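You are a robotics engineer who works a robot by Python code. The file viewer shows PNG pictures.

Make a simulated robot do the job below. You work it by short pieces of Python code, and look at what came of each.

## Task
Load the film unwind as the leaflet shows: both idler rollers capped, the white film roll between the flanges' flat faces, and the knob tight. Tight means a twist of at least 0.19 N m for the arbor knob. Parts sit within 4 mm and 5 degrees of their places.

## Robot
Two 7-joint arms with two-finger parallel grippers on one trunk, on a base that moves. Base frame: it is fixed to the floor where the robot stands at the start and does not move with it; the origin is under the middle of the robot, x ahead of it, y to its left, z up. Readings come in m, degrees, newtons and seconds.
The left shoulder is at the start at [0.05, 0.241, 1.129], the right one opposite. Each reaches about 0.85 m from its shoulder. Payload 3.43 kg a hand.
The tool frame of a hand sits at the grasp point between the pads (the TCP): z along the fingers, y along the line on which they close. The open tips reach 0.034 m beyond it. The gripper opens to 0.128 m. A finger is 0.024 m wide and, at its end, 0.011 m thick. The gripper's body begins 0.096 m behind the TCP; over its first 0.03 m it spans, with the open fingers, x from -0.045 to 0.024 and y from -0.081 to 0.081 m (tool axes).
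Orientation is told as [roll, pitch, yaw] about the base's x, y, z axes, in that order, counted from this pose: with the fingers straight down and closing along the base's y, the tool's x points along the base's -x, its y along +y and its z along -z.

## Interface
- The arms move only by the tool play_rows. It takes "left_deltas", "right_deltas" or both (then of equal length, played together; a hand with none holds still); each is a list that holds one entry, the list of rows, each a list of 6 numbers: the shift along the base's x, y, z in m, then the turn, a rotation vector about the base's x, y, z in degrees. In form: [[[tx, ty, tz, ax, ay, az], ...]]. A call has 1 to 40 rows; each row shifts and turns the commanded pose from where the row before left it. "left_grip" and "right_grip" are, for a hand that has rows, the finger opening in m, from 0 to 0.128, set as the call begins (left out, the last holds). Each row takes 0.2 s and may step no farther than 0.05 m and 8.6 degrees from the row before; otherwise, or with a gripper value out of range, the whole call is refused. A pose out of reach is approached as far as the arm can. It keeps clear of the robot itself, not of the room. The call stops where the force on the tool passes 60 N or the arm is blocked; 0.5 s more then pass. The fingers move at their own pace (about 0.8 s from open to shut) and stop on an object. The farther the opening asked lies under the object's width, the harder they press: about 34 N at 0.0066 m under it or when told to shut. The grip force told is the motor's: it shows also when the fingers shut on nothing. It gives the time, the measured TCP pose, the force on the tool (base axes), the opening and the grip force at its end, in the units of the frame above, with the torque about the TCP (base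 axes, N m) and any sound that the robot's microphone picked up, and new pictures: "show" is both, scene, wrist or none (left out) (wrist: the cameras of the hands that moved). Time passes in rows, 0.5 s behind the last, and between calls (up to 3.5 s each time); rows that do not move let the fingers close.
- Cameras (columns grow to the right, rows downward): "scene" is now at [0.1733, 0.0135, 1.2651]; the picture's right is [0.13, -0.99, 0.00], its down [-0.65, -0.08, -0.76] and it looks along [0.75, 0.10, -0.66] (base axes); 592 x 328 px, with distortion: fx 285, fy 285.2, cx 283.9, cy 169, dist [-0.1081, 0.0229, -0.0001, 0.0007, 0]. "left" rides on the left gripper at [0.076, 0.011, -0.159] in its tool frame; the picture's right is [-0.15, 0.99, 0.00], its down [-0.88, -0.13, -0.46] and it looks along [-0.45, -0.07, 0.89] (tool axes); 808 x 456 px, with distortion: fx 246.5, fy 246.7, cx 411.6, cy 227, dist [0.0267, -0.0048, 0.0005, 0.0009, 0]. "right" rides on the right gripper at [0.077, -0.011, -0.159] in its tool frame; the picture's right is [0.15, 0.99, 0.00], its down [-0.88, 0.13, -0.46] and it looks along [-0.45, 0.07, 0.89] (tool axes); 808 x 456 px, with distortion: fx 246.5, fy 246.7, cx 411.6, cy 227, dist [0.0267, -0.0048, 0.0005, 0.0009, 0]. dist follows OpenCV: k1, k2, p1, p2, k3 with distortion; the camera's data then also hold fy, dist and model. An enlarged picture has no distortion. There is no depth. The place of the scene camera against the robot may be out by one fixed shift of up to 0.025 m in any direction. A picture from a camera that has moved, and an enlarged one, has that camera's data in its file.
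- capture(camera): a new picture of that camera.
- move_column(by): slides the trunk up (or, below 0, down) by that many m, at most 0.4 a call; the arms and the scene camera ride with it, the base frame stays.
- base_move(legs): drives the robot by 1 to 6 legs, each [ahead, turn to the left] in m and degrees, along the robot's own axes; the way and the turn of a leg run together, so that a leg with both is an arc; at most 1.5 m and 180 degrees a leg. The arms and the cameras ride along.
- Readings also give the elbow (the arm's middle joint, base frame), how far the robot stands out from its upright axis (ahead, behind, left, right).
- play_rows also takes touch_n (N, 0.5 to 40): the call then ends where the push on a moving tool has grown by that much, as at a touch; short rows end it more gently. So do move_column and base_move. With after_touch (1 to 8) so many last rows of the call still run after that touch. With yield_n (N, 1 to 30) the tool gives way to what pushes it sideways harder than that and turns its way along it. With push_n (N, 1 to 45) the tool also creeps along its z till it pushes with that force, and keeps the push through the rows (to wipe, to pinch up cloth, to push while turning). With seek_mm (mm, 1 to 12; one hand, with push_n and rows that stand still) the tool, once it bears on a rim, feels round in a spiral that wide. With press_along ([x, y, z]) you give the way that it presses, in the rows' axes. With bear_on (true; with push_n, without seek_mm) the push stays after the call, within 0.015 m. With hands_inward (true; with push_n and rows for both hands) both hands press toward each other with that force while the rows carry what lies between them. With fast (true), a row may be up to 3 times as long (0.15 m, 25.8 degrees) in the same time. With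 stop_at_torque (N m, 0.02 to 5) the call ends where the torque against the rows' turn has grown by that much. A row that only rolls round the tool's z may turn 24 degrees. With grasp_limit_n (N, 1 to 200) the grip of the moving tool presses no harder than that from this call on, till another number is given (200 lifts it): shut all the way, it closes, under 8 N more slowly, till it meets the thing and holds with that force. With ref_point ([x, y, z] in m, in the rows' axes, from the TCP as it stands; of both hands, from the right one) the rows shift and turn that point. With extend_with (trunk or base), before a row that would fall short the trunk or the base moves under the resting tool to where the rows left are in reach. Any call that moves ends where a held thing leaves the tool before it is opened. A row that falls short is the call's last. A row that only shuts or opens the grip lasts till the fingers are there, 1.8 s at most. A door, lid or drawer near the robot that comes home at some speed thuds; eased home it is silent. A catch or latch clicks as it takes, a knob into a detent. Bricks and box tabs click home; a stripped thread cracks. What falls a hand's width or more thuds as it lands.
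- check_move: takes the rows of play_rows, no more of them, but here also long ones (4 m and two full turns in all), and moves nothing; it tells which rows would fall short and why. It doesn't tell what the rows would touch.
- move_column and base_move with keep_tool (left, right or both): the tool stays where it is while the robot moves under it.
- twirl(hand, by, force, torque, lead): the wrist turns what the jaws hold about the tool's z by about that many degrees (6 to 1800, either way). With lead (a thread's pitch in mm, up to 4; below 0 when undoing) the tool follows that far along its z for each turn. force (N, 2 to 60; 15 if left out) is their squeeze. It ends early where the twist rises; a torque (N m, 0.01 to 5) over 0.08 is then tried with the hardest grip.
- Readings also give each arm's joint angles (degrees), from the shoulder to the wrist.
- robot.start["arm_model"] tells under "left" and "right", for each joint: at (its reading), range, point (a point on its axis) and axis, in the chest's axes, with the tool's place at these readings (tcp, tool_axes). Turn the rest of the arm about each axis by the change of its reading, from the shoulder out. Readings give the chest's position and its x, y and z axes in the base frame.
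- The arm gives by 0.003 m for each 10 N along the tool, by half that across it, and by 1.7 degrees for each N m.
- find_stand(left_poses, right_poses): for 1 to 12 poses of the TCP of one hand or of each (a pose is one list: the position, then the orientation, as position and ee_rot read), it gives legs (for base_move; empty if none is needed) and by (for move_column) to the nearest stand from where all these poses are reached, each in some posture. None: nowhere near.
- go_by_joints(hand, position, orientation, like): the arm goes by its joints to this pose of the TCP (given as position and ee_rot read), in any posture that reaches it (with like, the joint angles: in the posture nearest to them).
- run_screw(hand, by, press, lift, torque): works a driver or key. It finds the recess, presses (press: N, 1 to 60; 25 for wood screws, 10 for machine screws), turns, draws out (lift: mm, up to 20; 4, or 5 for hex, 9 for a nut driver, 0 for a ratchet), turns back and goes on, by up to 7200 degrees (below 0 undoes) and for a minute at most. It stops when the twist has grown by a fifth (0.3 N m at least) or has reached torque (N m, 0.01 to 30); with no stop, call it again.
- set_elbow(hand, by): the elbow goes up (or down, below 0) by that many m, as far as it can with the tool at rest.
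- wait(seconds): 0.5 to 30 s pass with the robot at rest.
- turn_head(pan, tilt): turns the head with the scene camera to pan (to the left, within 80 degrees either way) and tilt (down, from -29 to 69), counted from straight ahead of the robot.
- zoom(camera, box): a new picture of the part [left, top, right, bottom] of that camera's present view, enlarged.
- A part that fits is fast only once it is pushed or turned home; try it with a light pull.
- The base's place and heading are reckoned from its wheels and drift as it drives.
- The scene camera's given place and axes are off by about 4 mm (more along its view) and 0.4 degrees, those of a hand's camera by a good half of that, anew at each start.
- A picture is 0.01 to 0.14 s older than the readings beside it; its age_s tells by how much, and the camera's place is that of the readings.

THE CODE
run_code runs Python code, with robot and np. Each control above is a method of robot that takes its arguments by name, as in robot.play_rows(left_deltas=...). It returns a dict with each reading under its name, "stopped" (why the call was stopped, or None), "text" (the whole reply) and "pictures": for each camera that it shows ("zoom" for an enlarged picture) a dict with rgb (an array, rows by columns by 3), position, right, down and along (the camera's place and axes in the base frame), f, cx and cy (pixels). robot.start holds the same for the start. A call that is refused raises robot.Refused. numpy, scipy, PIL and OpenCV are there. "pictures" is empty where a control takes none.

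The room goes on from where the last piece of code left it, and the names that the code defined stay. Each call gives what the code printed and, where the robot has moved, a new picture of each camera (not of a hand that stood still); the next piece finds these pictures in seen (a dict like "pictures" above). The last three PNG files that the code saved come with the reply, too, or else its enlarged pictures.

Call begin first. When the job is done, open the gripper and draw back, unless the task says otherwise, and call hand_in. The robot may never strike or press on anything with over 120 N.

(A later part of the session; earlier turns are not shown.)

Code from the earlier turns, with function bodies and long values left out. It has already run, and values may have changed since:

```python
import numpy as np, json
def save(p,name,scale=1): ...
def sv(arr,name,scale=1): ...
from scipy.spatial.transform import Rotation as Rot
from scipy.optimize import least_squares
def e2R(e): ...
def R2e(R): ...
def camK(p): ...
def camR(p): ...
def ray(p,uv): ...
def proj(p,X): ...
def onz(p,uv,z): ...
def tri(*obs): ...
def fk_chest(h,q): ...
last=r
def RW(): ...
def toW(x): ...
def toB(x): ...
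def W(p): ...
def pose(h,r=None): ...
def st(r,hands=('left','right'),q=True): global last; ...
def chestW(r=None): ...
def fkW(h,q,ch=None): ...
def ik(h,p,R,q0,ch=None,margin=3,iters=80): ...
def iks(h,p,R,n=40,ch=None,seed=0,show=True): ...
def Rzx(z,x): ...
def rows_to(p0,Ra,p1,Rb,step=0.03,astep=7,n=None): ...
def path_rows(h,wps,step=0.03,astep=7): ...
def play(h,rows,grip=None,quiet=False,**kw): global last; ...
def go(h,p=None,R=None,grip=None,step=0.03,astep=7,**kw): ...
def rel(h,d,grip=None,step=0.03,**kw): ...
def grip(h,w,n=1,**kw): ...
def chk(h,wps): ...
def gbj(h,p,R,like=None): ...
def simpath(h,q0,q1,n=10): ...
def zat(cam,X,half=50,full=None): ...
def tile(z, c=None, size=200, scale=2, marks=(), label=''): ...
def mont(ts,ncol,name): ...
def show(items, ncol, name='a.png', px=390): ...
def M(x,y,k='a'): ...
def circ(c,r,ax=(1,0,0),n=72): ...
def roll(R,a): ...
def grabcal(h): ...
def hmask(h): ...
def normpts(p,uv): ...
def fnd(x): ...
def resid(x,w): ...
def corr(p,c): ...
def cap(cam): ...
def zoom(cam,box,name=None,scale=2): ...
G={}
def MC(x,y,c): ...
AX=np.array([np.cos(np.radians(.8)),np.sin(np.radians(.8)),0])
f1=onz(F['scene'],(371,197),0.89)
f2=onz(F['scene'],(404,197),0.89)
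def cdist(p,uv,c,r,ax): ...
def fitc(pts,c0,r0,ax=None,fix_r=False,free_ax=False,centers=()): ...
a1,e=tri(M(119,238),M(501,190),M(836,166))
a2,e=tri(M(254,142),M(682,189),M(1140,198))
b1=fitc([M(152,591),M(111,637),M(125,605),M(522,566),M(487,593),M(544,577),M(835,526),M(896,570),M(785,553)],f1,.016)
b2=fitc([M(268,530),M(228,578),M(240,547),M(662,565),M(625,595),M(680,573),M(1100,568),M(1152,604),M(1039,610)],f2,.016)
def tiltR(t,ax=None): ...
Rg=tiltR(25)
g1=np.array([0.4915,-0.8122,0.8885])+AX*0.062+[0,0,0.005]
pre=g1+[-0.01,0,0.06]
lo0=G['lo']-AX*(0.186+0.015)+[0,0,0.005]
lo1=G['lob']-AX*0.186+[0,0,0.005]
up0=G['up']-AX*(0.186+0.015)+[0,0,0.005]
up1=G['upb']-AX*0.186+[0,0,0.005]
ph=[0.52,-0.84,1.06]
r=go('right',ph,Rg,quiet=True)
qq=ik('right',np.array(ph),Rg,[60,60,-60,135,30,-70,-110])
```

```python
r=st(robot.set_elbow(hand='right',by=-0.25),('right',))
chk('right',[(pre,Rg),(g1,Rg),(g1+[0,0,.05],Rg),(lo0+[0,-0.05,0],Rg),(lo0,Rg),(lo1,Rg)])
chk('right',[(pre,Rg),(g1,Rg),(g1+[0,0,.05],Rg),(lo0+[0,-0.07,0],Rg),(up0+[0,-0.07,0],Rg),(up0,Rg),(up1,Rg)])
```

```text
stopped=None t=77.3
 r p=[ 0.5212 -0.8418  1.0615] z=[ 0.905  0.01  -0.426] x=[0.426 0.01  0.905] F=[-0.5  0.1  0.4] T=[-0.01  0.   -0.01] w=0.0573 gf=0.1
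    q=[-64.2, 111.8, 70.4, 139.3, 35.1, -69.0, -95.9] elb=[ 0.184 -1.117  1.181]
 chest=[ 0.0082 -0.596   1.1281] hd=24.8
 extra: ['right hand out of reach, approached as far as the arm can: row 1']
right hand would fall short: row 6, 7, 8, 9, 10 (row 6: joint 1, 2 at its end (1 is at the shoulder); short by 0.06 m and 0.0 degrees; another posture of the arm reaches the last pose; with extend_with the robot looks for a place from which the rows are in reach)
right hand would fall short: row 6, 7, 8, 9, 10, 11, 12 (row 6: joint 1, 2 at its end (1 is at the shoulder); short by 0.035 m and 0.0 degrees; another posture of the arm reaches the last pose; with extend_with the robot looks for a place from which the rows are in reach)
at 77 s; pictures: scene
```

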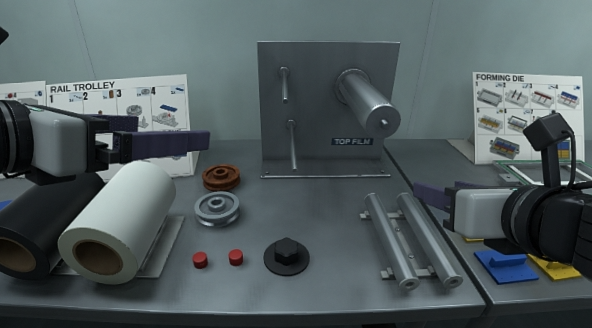

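```python
ph=np.array([0.53,-0.84,1.08])
qq=ik('right',ph,Rg,[100,68,-90,137,34,-70,-100]); print(qq)
try: gbj('right',ph,Rg,qq)
except robot.Refused as e: print(e)
chk('right',[(pre,Rg),(g1,Rg),(g1+[0,0,.05],Rg),(lo0+[0,-0.05,0],Rg),(lo0,Rg),(lo1,Rg)])
chk('right',[(pre,Rg),(g1,Rg),(g1+[0,0,.05],Rg),(lo0+[0,-0.07,0],Rg),(up0+[0,-0.07,0],Rg),(up0,Rg),(up1,Rg)])
```

```text
[ 101.4712   67.8042  -90.0795  136.7059   38.4473  -72.5854 -103.1836]
stopped=None t=83.0
 r p=[ 0.5302 -0.8375  1.079 ] z=[ 0.907  0.02  -0.421] x=[0.421 0.006 0.907] F=[ 0.2  0.4 -0.1] T=[ 0.02 -0.03 -0.01] w=0.0573 gf=0.0
    q=[94.9, 68.0, -84.3, 137.0, 36.9, -73.3, -104.4] elb=[ 0.194 -1.116  1.148]
 chest=[ 0.0095 -0.5965  1.133 ] hd=24.8
every row is in reach
every row is in reach
at 83 s; pictures: scene, right
```

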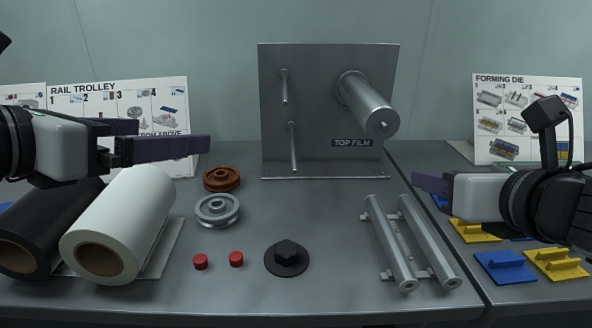

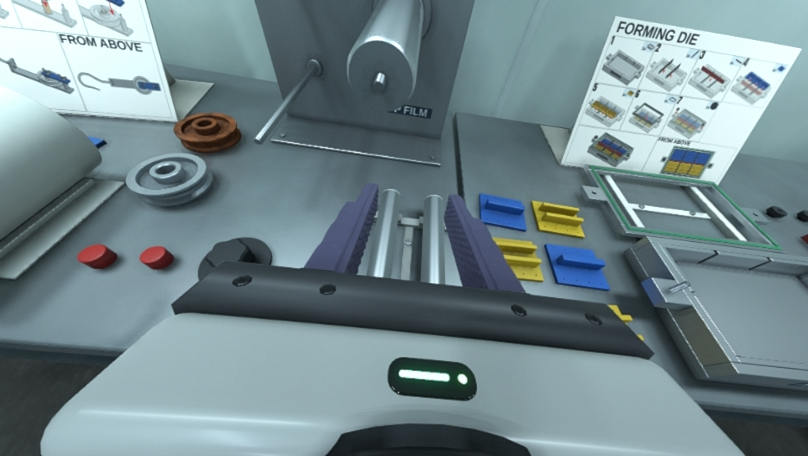

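```python
def fine(h,p,R,tol=0.0006,n=3,**kw):
    for i in range(n):
        p0,Ra=pose(h); e=np.linalg.norm(np.array(p)-p0); a=np.degrees(Rot.from_matrix(R@Ra.T).magnitude())
        if e<tol and a<0.25: break
        r=go(h,p,R,quiet=True,**kw)
        if r['stopped']: return r
        print('   err',(pose(h)[0]-p)*1000,np.degrees(Rot.from_matrix(pose(h)[1]@R.T).as_rotvec()).round(2))
    return last
fine('right',pre,Rg)
r=go('right',g1,Rg,step=0.01,touch_n=6)
F={c:cap(c) for c in ('left','scene','right')}
RL=[circ(np.array([0.4915,-0.8122,0.8885]),.0175),circ(np.array([0.7395,-0.808,0.8885]),.0175)]
show([(zat('left',g1,100,F['left']),None,456,RL,'l'),(zat('right',g1+[.05,0,0],130,F['right']),None,456,RL,'r')],2,px=570)
```

```text
err [-0.8113 -1.9949  1.3   ] [ 0.13  0.   -0.33]
   err [ 0.2754 -1.0627  1.5   ] [-0.34 -0.11 -0.33]
   err [-1.0249  1.6223 -0.1   ] [0.12 0.4  0.07]
stopped=None t=88.4
 r p=[ 0.5548 -0.8119  0.8902] z=[ 0.906  0.016 -0.423] x=[0.423 0.005 0.906] F=[-0.1 -0.5  0.3] T=[-0.02 -0.    0.02] w=0.0573 gf=0.1
    q=[70.0, 57.1, -97.9, 125.3, -1.9, -67.4, -85.2] elb=[ 0.233 -1.085  1.066]
 chest=[ 0.0093 -0.5971  1.1342] hd=24.8
 extra: ["right joints allow a turn about the tool's z of: [340.0, -120.0]"]
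at 88 s; pictures: scene, right, a.png
```

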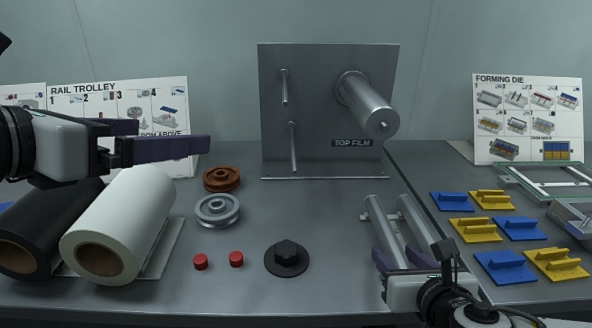

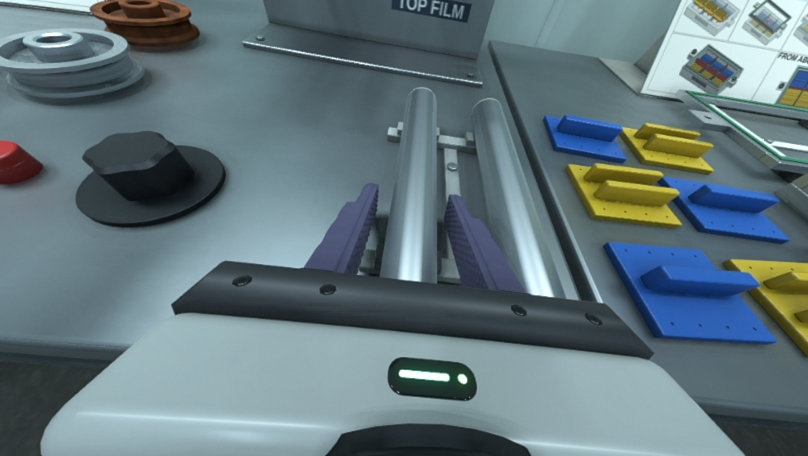

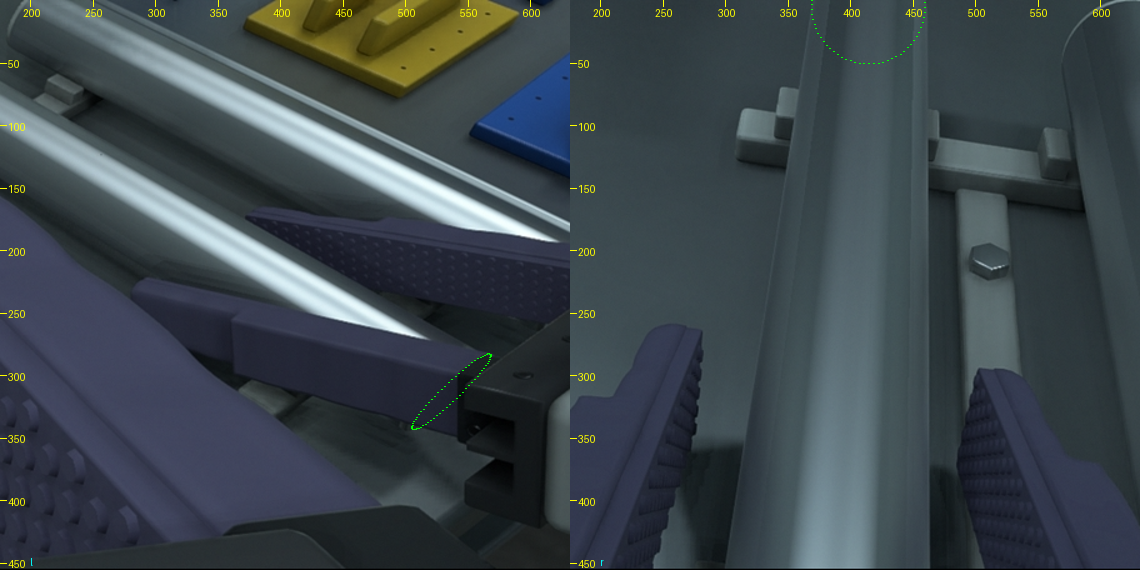

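```python
rel('right',[0,0,0.002])
grip('right',0.0)
pg,Rgm=pose('right')
rel('right',[0,0,0.03],step=0.01)
r=st(robot.wait(seconds=1),('right',))
```

```text
stopped=None t=88.9
 r p=[ 0.554  -0.8122  0.8933] z=[ 0.905  0.018 -0.424] x=[0.424 0.005 0.906] F=[0.1 0.5 0.2] T=[ 0.01  0.   -0.05] w=0.0573 gf=0.1
    q=[70.2, 57.2, -97.8, 125.6, -1.6, -67.5, -85.4] elb=[ 0.232 -1.087  1.067]
 chest=[ 0.0092 -0.597   1.1342] hd=24.8
 extra: ["right joints allow a turn about the tool's z of: [340.0, -120.0]"]
stopped=None t=90.0
 r p=[ 0.5551 -0.8131  0.8936] z=[ 0.906  0.013 -0.423] x=[0.423 0.004 0.906] F=[0.8 0.2 0.9] T=[-0.01  0.16  0.03] w=0.0346 gf=33.8
    q=[70.2, 57.3, -97.7, 125.5, -1.6, -67.4, -85.5] elb=[ 0.232 -1.087  1.067]
 chest=[ 0.0093 -0.597   1.1342] hd=24.8
 extra: ['left_mean force: [-0.06, 0.21, -0.07]', 'right_mean force: [-0.05, -0.32, 0.21]', "right joints allow a turn about the tool's z of: [340.0, -120.0]"]
stopped=None t=91.3
 r p=[ 0.5557 -0.8119  0.9253] z=[ 0.907  0.015 -0.421] x=[0.421 0.004 0.907] F=[-0.   0.1 -2.2] T=[-0.03  0.11 -0.01] w=0.0346 gf=34.1
    q=[73.7, 58.5, -95.5, 128.2, 4.1, -68.7, -88.8] elb=[ 0.232 -1.089  1.085]
 chest=[ 0.0095 -0.5971  1.1342] hd=24.8
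 extra: ["right joints allow a turn about the tool's z of: [340.0, -120.0]"]
stopped=None t=92.3
 r p=[ 0.5557 -0.812   0.9251] z=[ 0.907  0.015 -0.421] x=[0.421 0.004 0.907] F=[ 0.1 -0.4 -2. ] T=[ 0.01  0.1  -0.01] w=0.0346 gf=33.7
    q=[73.7, 58.5, -95.5, 128.2, 4.1, -68.7, -88.8] elb=[ 0.232 -1.089  1.085]
 chest=[ 0.0095 -0.5971  1.1342] hd=24.8
 extra: ['left_mean force: [0.19, -0.04, 0.05]', 'right_mean force: [0.06, -0.01, -2.21]']
at 92 s; pictures: scene, right
```

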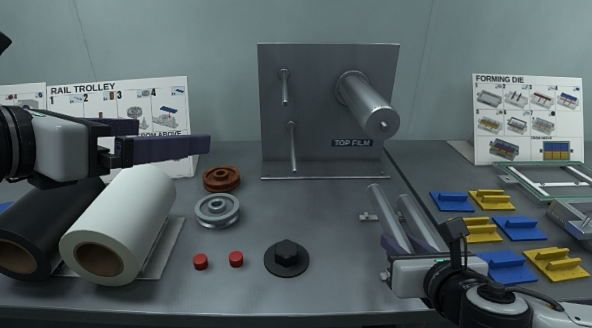

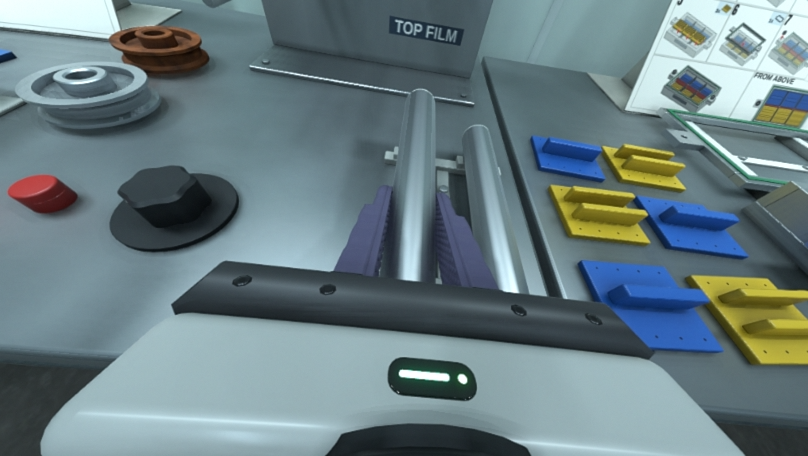

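```python
lo0=G['lo']-AX*(0.185+0.02)+[0,0,0.005]
r=play('right',path_rows('right',[([0.50,-0.74,0.975],Rg),(lo0,Rg)],step=0.02))
r=go('left',[0.58,-0.40,1.08],Rzx([0.5,-0.866,0],[0,0,1]))
F={c:cap(c) for c in ('left','scene','right')}
pt=pose('right')[0]; tip=pt+AX*0.185-[0,0,0.005]
mk=[G['lo'],circ(G['lo'],.0045),circ(tip,.0175)]
its=[(zat(c,(tip+G['lo'])/2,67 if c!='scene' else 49,F[c]),(tip+G['lo'])/2,300,mk,c) for c in F]
show(its,3)
```

```text
stopped=None t=95.1
 r p=[ 0.5004 -0.6216  0.9912] z=[ 0.907  0.017 -0.421] x=[0.421 0.008 0.907] F=[-0.4 -0.1 -2.4] T=[0.01 0.09 0.  ] w=0.0346 gf=33.7
    q=[79.2, 19.3, -89.7, 126.2, 14.6, -105.6, -86.5] elb=[ 0.355 -0.921  1.081]
 chest=[ 0.0095 -0.5962  1.1336] hd=24.8
 extra: ["right joints allow a turn about the tool's z of: [210.0, -140.0]"]
stopped=None t=98.5
 l p=[ 0.5813 -0.3994  1.0798] z=[ 0.495 -0.869  0.   ] x=[-0.005 -0.002  1.   ] F=[-0.4  0.2 -0.3] T=[ 0.   -0.02  0.  ] w=0.1281 gf=0.1
    q=[108.0, 64.9, -123.4, 95.7, 31.1, 36.8, -120.5] elb=[ 0.199 -0.079  1.169]
 chest=[ 0.0099 -0.5953  1.1337] hd=24.8
 extra: ["left joints allow a turn about the tool's z of: [120.0, -300.0]"]
at 98 s; pictures: scene, right, left, a.png
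```

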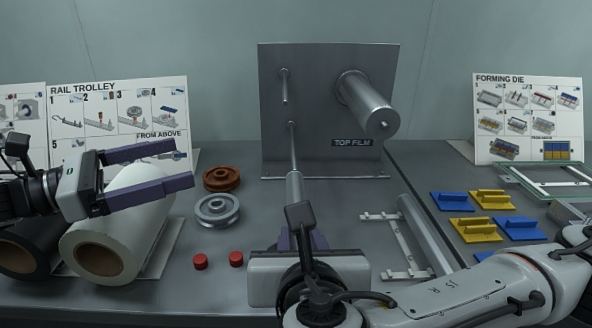

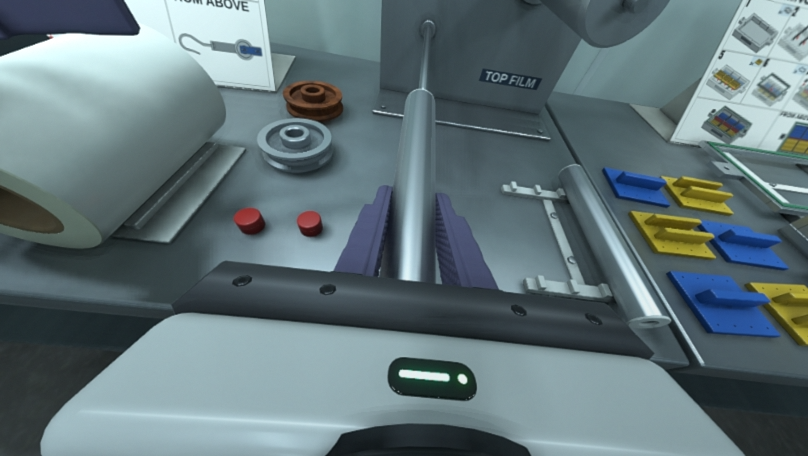

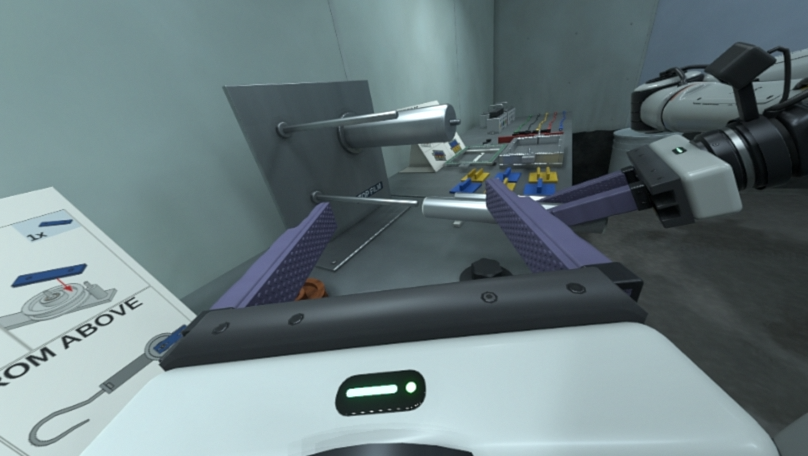

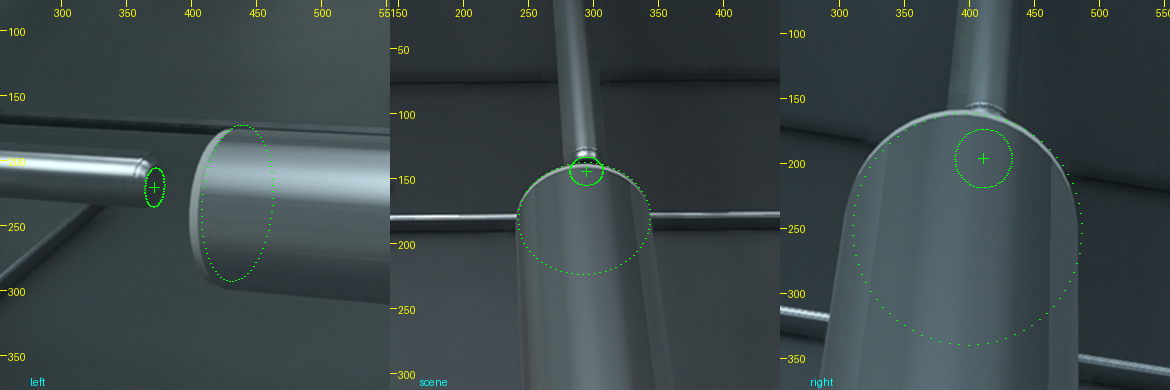

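```python
rel('right',AX*0.013+[0,-0.0013,0.003],step=0.01)
def alignview(pin,gap,r=.0175,size=220):
    F={c:cap(c) for c in ('left','scene','right')}
    t=pin-AX*gap
    mk=[pin,circ(pin,.0045),circ(t,r)]
    show([(zat(c,t,67 if c!='scene' else 49,F[c]),t,size,mk,c) for c in F],3)
alignview(G['lo'],0.007)
```

```text
stopped=None t=99.3
 r p=[ 0.5126 -0.6246  0.9943] z=[ 0.908  0.017 -0.419] x=[0.419 0.009 0.908] F=[-0.8  0.2 -2.4] T=[ 0.    0.1  -0.02] w=0.0346 gf=33.8
    q=[79.6, 20.3, -89.3, 124.4, 15.0, -102.9, -87.5] elb=[ 0.351 -0.926  1.082]
 chest=[ 0.0101 -0.5952  1.1337] hd=24.8
 extra: ["right joints allow a turn about the tool's z of: [210.0, -140.0]"]
at 99 s; pictures: scene, right, left, a.png
```

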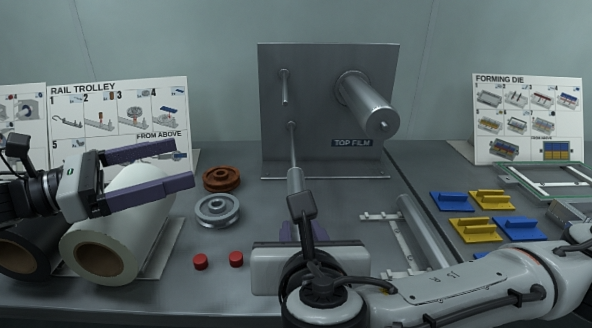

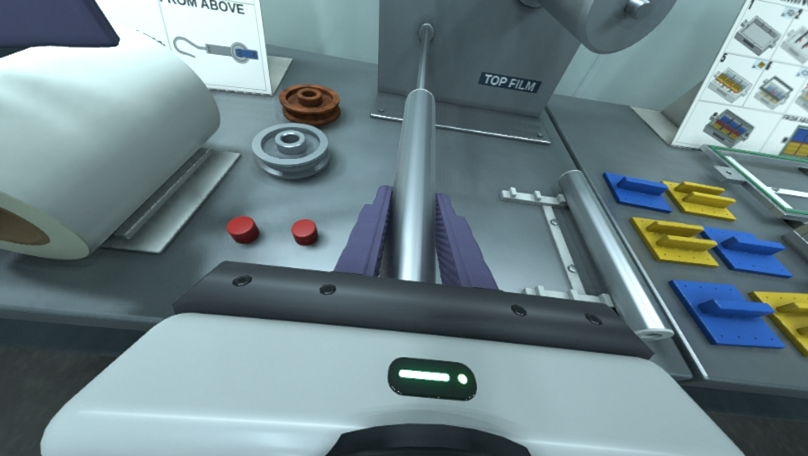

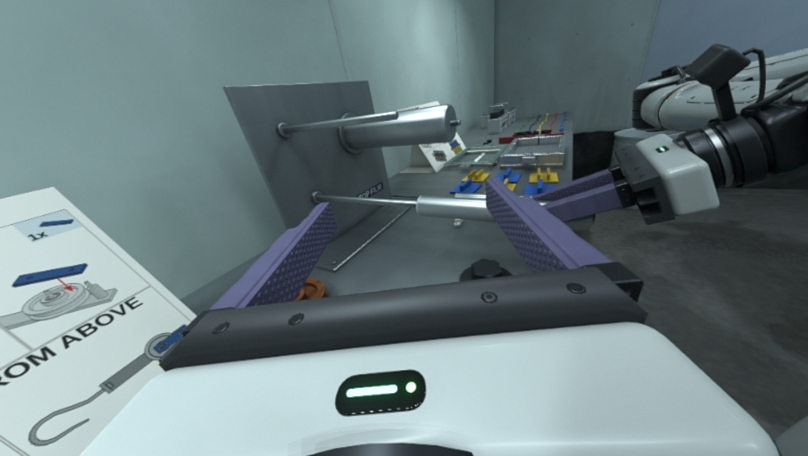

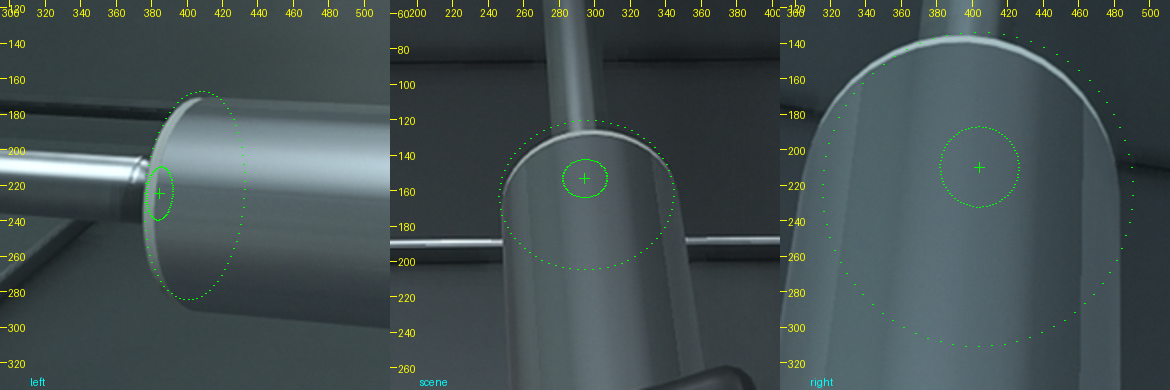

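```python
rel('right',[0,0.0003,0.001],quiet=True)
r=rel('right',AX*0.03,step=0.003,touch_n=5)
r=st(robot.wait(seconds=1),('right',),q=False)
```

```text
stopped=None t=102.0
 r p=[ 0.5432 -0.623   0.996 ] z=[ 0.907  0.019 -0.421] x=[0.421 0.008 0.907] F=[-0.5  0.  -2.8] T=[-0.02  0.15  0.03] w=0.0346 gf=34.2
    q=[80.3, 20.6, -88.4, 119.1, 15.9, -97.7, -89.6] elb=[ 0.349 -0.927  1.084]
 chest=[ 0.0103 -0.5952  1.1337] hd=24.8
 extra: ["right joints allow a turn about the tool's z of: [220.0, -140.0]"]
stopped=None t=103.0
 r p=[ 0.543  -0.6229  0.9959] z=[ 0.908  0.017 -0.419] x=[0.419 0.008 0.908] F=[ 0.4  0.2 -2.2] T=[ 0.01  0.18 -0.03] w=0.0346 gf=34.1
 chest=[ 0.0102 -0.5953  1.1337] hd=24.8
 extra: ['left_mean force: [-0.09, 0.06, 0.0]', 'right_mean force: [0.11, -0.11, -2.12]']
at 103 s; pictures: scene, right
```

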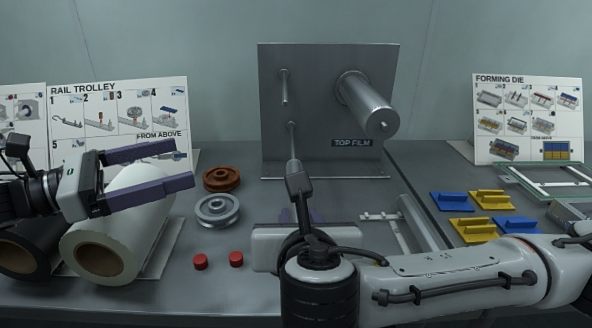

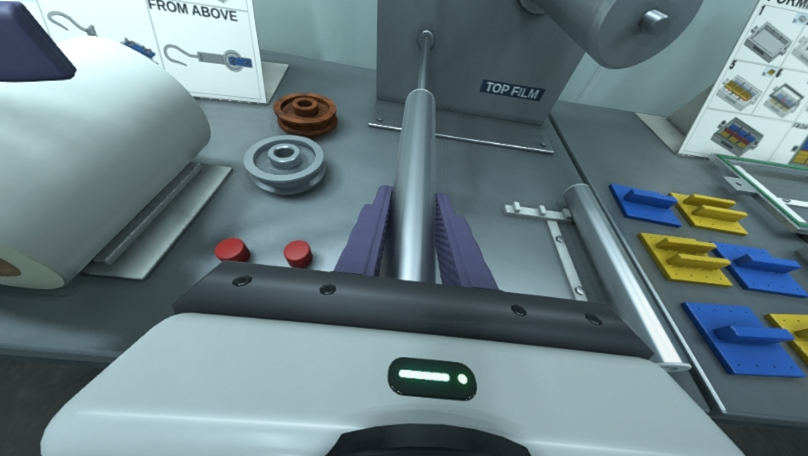

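```python
def mf(h,s=0.6):
    global last
    r=robot.wait(seconds=s); last=r
    return toW(r[h+'_mean force'])
for i in range(4):
    r=rel('right',AX*0.048,step=0.006,touch_n=6,quiet=True)
    print(pose('right')[0],mf('right').round(2),toW(last['right_ft_torque']).round(2))
    if r['stopped']: break
save(cap('left'),'a.png',1.5)
```

```text
[ 0.5935 -0.6227  0.9956] [ 0.31  0.   -1.43] [ 0.05  0.01 -0.02]
[ 0.6395 -0.6212  0.9956] [ 0.1   0.11 -2.01] [-0.02  0.11 -0.01]
[ 0.6876 -0.6206  0.9955] [-0.17 -0.25 -1.76] [0.   0.08 0.02]
[ 0.7354 -0.6198  0.9961] [-0.47 -0.35  0.45] [-0.03 -0.28 -0.16]
at 115 s; pictures: scene, right, left, a.png
```

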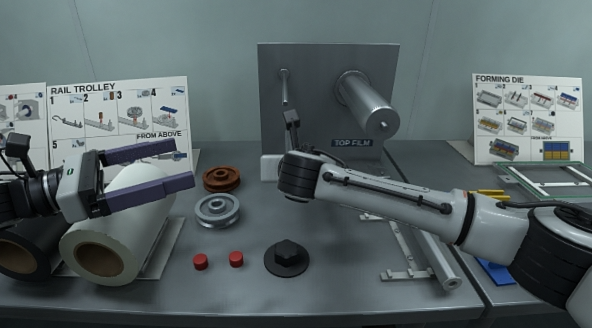

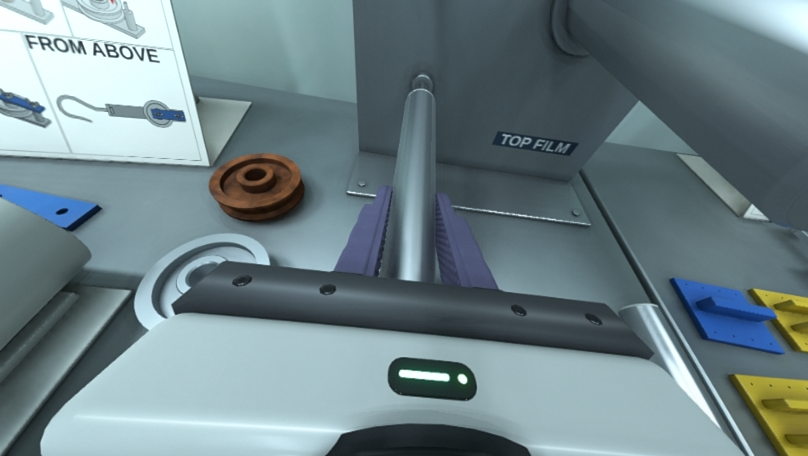

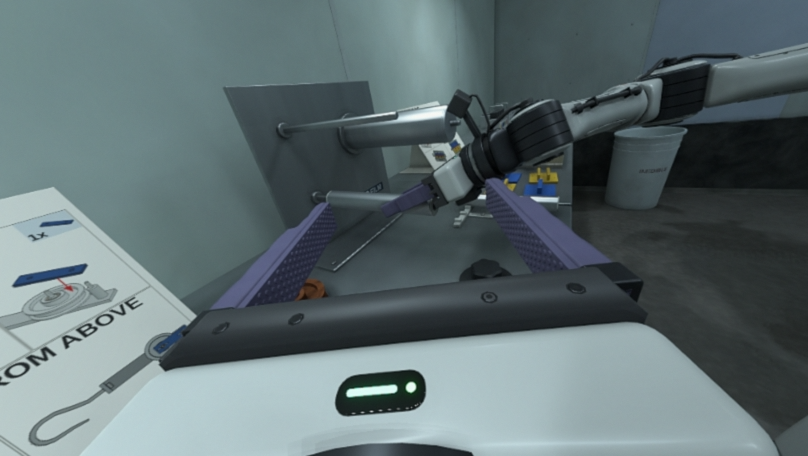

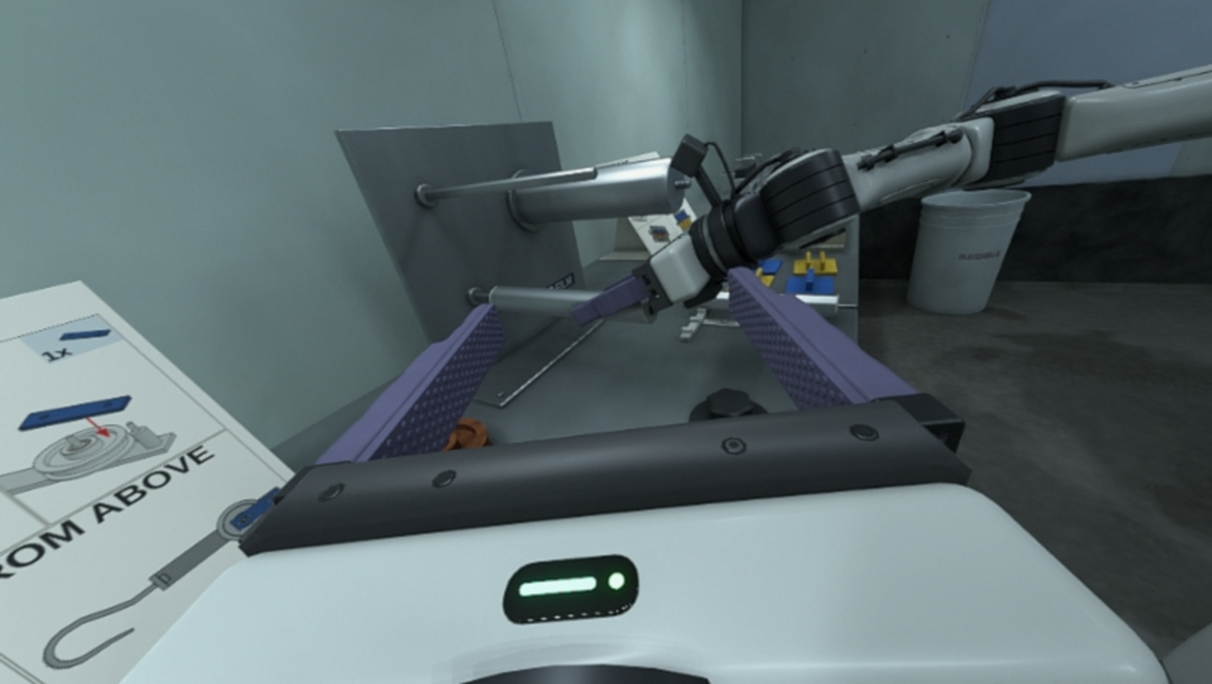

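```python
r=rel('right',AX*0.036+[0,-0.0003,0.0005],step=0.006,touch_n=6,quiet=True); print(pose('right')[0],mf('right').round(2))
r=rel('right',AX*0.02,step=0.002,touch_n=5); print(mf('right').round(2))
F={c:cap(c) for c in ('left','right')}
show([(zat(c,G['lob'],67,F[c]),G['lob'],300,[],c) for c in F],2,px=500)
```

```text
[ 0.7705 -0.6194  0.9952] [-0.2   2.36  0.  ]
stopped=stopped in row 10 (right hand): the force on the tool changed by as much as was asked; the commanded pose now lies on the row's line, as far along as the tool got t=119.9
 r p=[ 0.7899 -0.6174  0.9963] z=[ 0.908  0.017 -0.419] x=[0.419 0.008 0.908] F=[-0.7 -0.4 -1.9] T=[ 0.01  0.03 -0.05] w=0.0346 gf=34.0
    q=[83.3, 4.5, -85.1, 54.9, 23.2, -53.7, -109.5] elb=[ 0.367 -0.84   1.101]
 chest=[ 0.0101 -0.5952  1.1338] hd=24.8
 extra: ["right joints allow a turn about the tool's z of: [220.0, -90.0]", "stopped in row 10 (right hand): the force on the tool changed by as much as was asked; the commanded pose now lies on the row's line, as far along as the tool got"]
[-0.74 -0.59 -1.34]
at 120 s; pictures: scene, right, left, a.png
```

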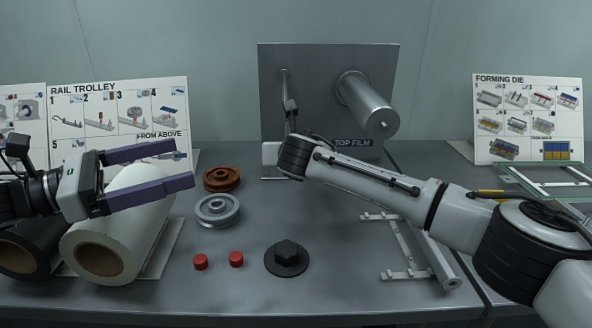

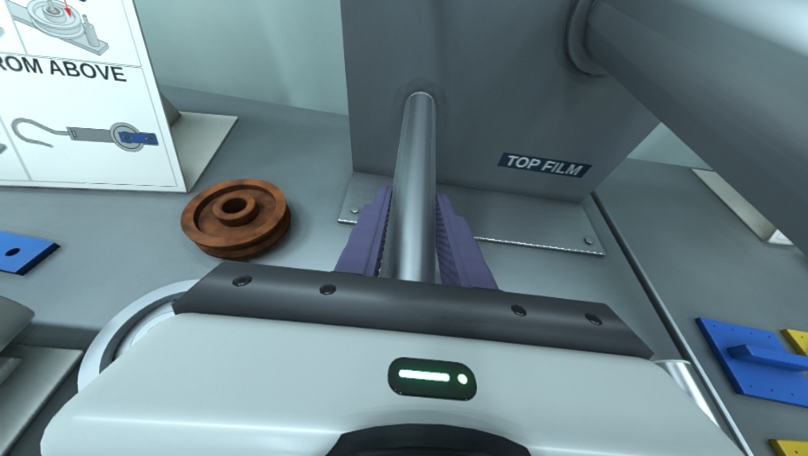

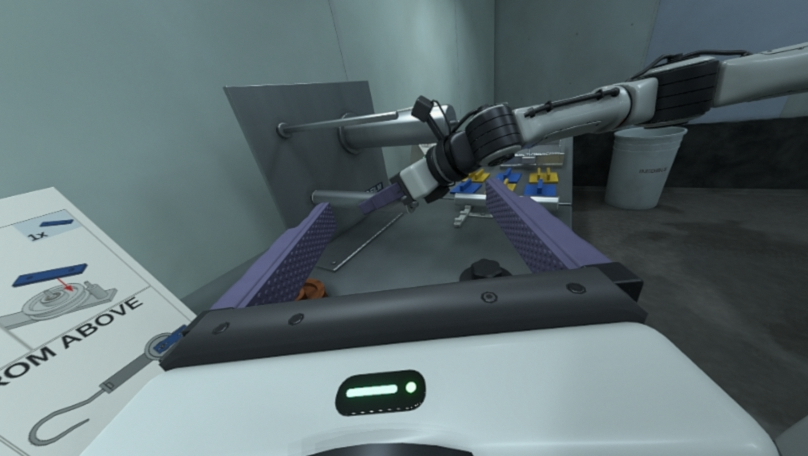

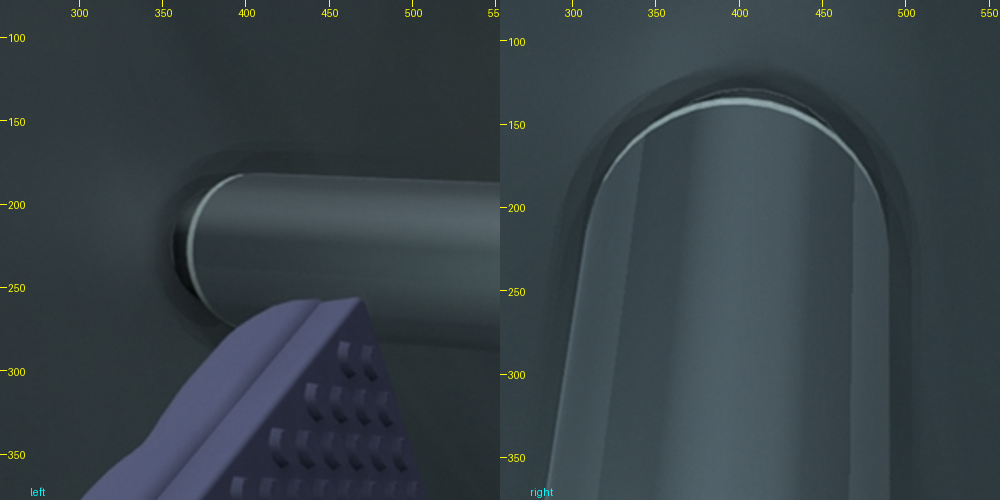

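```python
grip('right',0.06,quiet=True)
r=rel('right',-AX*0.16+[0,0,0.015],step=0.02)
F={c:cap(c) for c in ('left','scene','right')}
t=G['lo']+AX*0.014
mk=[G['lo'],circ(G['lo'],.0045),circ(t,.0175)]
show([(zat(c,t,67 if c!='scene' else 49,F[c]),t,260,mk,c) for c in F],3)
```

```text
stopped=None t=123.6
 r p=[ 0.6285 -0.6221  1.0127] z=[ 0.906  0.014 -0.423] x=[0.423 0.007 0.906] F=[ 0.6 -0.4 -0.5] T=[ 0.05 -0.    0.  ] w=0.0595 gf=0.0
    q=[81.9, 19.4, -85.0, 102.3, 18.6, -83.9, -97.0] elb=[ 0.359 -0.919  1.092]
 chest=[ 0.01   -0.5952  1.1338] hd=24.8
 extra: ["right joints allow a turn about the tool's z of: [220.0, -130.0]"]
at 124 s; pictures: scene, right, a.png
```

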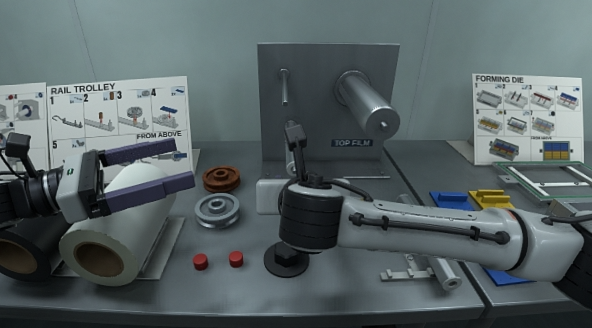

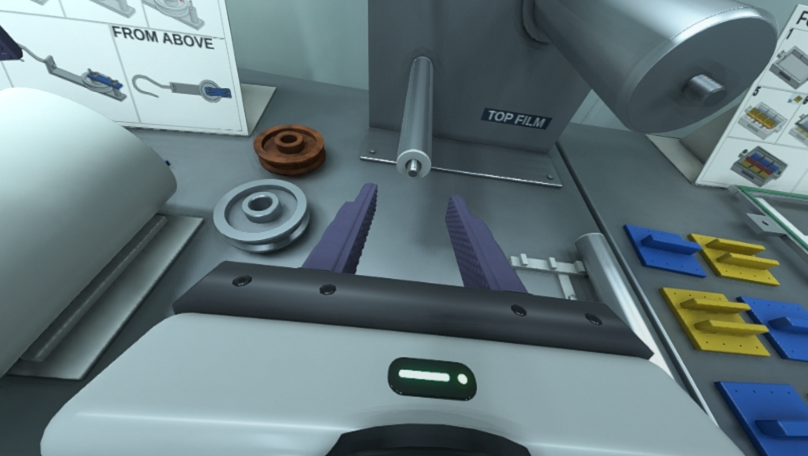

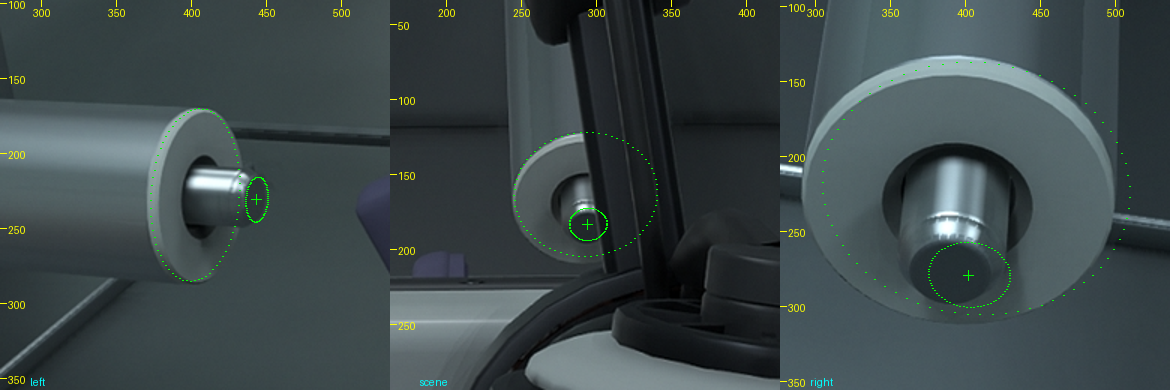

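```python
g2=np.array([0.4913,-0.8895,0.8885])+AX*0.062+[0,0,0.005]
r=play('right',path_rows('right',[([0.56,-0.70,1.0],Rg),(g2+[0,0,0.06],Rg)],step=0.025),grip=0.058,quiet=True)
r=rel('right',[0,0,-0.03],step=0.01)
RL=[circ(np.array([0.4913,-0.8895,0.8885]),.0175),circ(np.array([0.740,-0.8866,0.8885]),.0175),circ(g2-[0,0,.005],.0175)]
show([(zat('right',g2+[.05,0,0],200),None,456,RL,'r')],1,px=800)
```

```text
stopped=None t=127.6
 r p=[ 0.5556 -0.8879  0.9219] z=[ 0.908  0.013 -0.418] x=[0.418 0.013 0.909] F=[0.6 0.7 0.4] T=[-0.01  0.02  0.02] w=0.0576 gf=0.1
    q=[69.1, 71.9, -91.1, 126.9, 3.4, -54.5, -92.2] elb=[ 0.165 -1.128  1.094]
 chest=[ 0.0098 -0.5953  1.1348] hd=24.8
 extra: ["right joints allow a turn about the tool's z of: [360.0, -100.0]"]
at 128 s; pictures: scene, right, a.png
```

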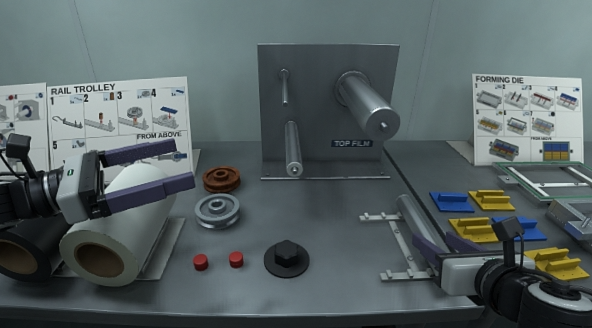

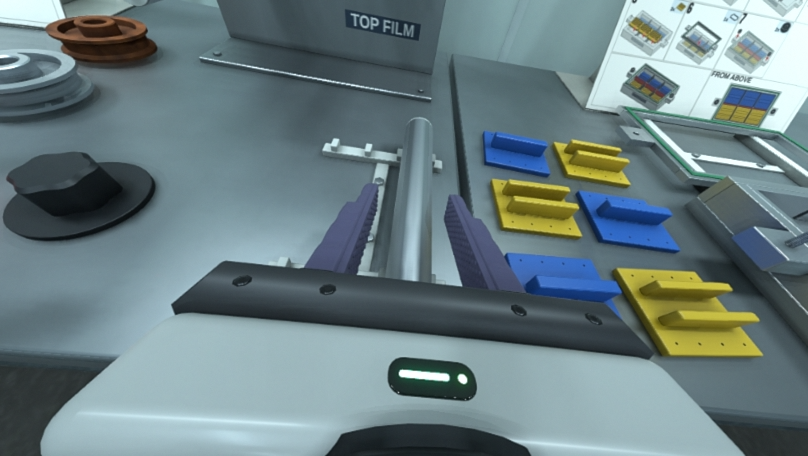

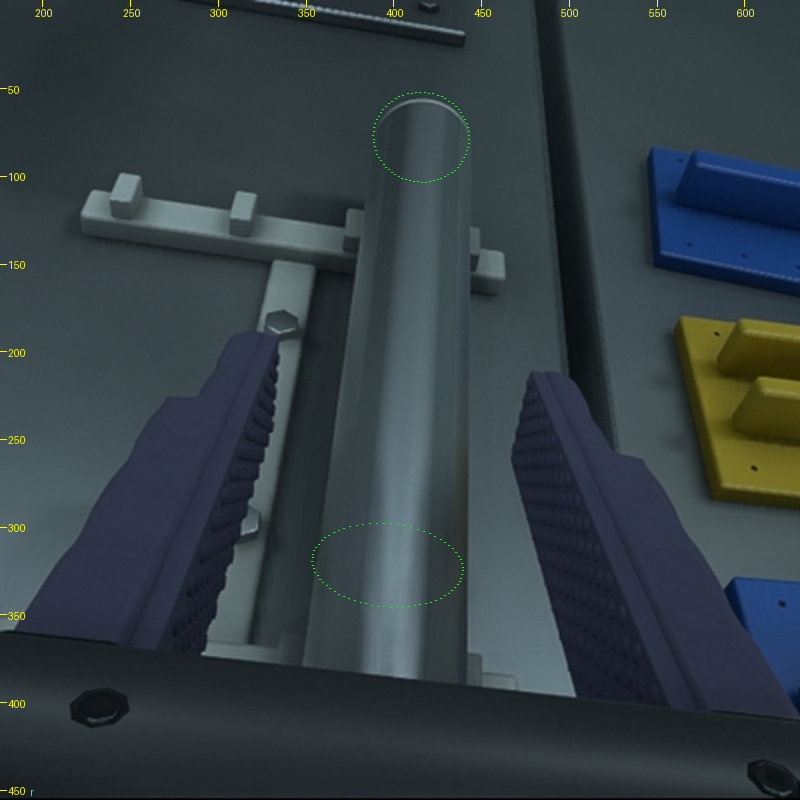

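```python
r=rel('right',[-0.001,-0.0012,-0.028],step=0.007,touch_n=6)
if not r['stopped']:
    grip('right',0.0)
    rel('right',[0,0,0.04],step=0.01,quiet=True); print(mf('right'))
    up0=G['up']-AX*(0.185+0.02)+[0,0,0.005]
    r=play('right',path_rows('right',[([0.50,-0.72,0.99],Rg),([0.495,-0.66,1.06],Rg),(up0,Rg)],step=0.02))
```

```text
stopped=None t=129.1
 r p=[ 0.5543 -0.8886  0.8948] z=[ 0.908  0.01  -0.418] x=[0.418 0.011 0.909] F=[0.3 0.3 0.6] T=[ 0.03 -0.   -0.02] w=0.0576 gf=0.0
    q=[64.9, 70.7, -92.1, 124.9, -2.9, -53.8, -88.2] elb=[ 0.172 -1.123  1.08 ]
 chest=[ 0.0096 -0.5954  1.1348] hd=24.8
 extra: ["right joints allow a turn about the tool's z of: [360.0, -110.0]"]
stopped=None t=130.3
 r p=[ 0.5526 -0.8877  0.8962] z=[ 0.907  0.009 -0.421] x=[0.421 0.008 0.907] F=[-0.4 -3.3  0.5] T=[-0.01  0.16  0.03] w=0.0345 gf=33.8
    q=[65.1, 70.8, -92.0, 124.8, -2.3, -53.7, -88.4] elb=[ 0.171 -1.122  1.081]
 chest=[ 0.0096 -0.5955  1.1348] hd=24.8
 extra: ['left_mean force: [0.11, -0.02, -0.18]', 'right_mean force: [0.32, -1.45, 0.42]', "right joints allow a turn about the tool's z of: [360.0, -110.0]"]
[ 0.2356 -0.0859 -1.99  ]
stopped=None t=137.0
 r p=[ 0.5026 -0.6052  1.1425] z=[ 0.905  0.015 -0.426] x=[0.426 0.01  0.905] F=[ 0.6 -0.2 -1.8] T=[ 0.02  0.18 -0.02] w=0.0345 gf=33.9
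    q=[106.8, 15.8, -81.5, 119.0, 45.6, -104.2, -87.1] elb=[ 0.349 -0.904  1.22 ]
 chest=[ 0.0097 -0.5958  1.1288] hd=24.8
 extra: ["right joints allow a turn about the tool's z of: [270.0, -110.0]"]
at 137 s; pictures: scene, right, left
```

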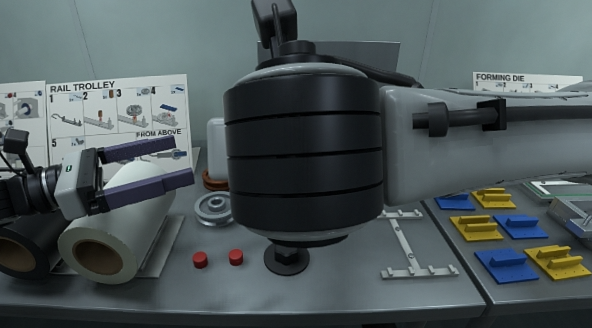

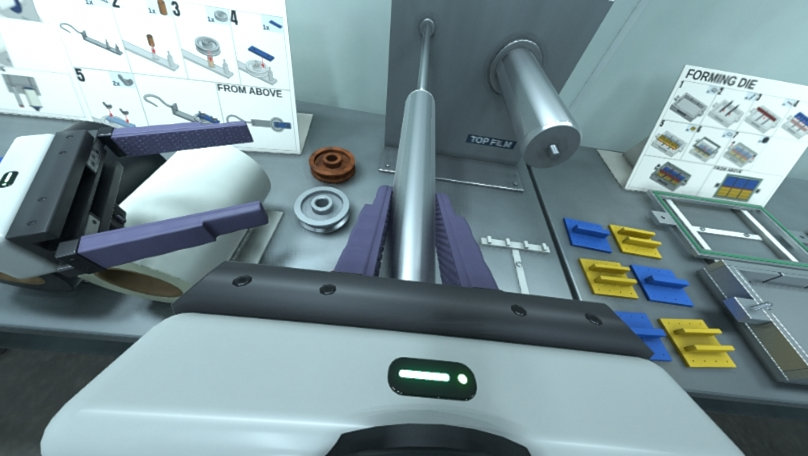

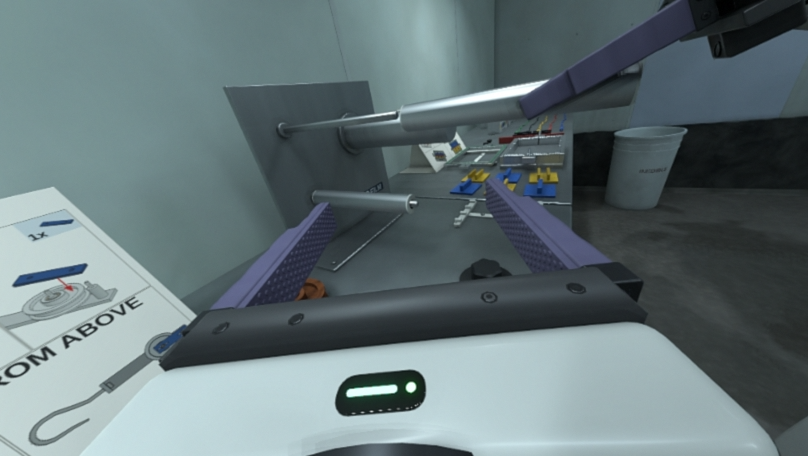

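```python
def alignview(pin,gap,r=.0175,size=300,cs=('left','right'),extra=[],half=67):
    F={c:cap(c) for c in cs}
    t=pin-AX*gap
    mk=[pin,circ(pin,.0045),circ(pin+AX*0.02,.006,n=36),circ(t,r)]+extra
    show([(zat(c,t,half if c!='scene' else half*49/67,F[c]),t+AX*gap*.5,size,mk,c) for c in F],len(cs),px=1170//len(cs))
alignview(G['up'],0.018)
```

```text
at 137 s; pictures: a.png
```

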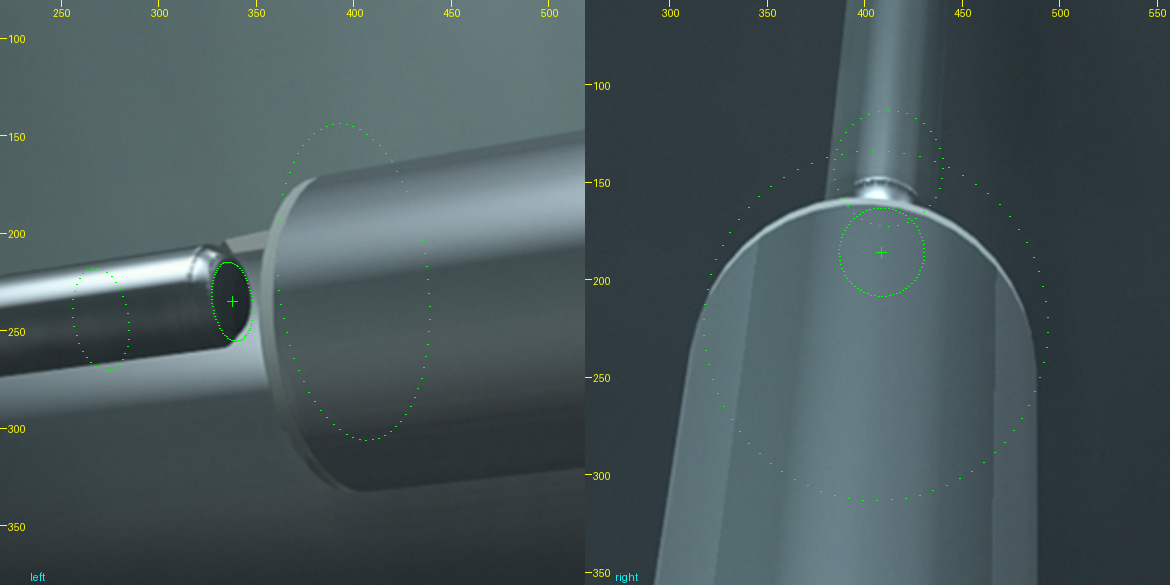

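```python
def nudge(h,d=(0,0,0),rv=(0,0,0),n=1,**kw):
    return play(h,[list(map(float,np.r_[toB(d),toB(rv)]/n))]*n,**kw)
nudge('right',AX*0.008+[0,0,0.0042],[0,-0.4,0],n=2)
alignview(G['up'],0.008)
```

```text
stopped=None t=137.9
 r p=[ 0.5098 -0.6045  1.1471] z=[ 0.908  0.014 -0.419] x=[0.419 0.01  0.908] F=[ 0.6 -0.3 -1.5] T=[-0.01  0.18 -0.02] w=0.0345 gf=33.8
    q=[106.9, 16.0, -81.4, 117.7, 45.3, -103.2, -88.3] elb=[ 0.35  -0.901  1.219]
 chest=[ 0.0096 -0.5958  1.1288] hd=24.8
 extra: ["right joints allow a turn about the tool's z of: [270.0, -110.0]"]
at 138 s; pictures: scene, right, left, a.png
```

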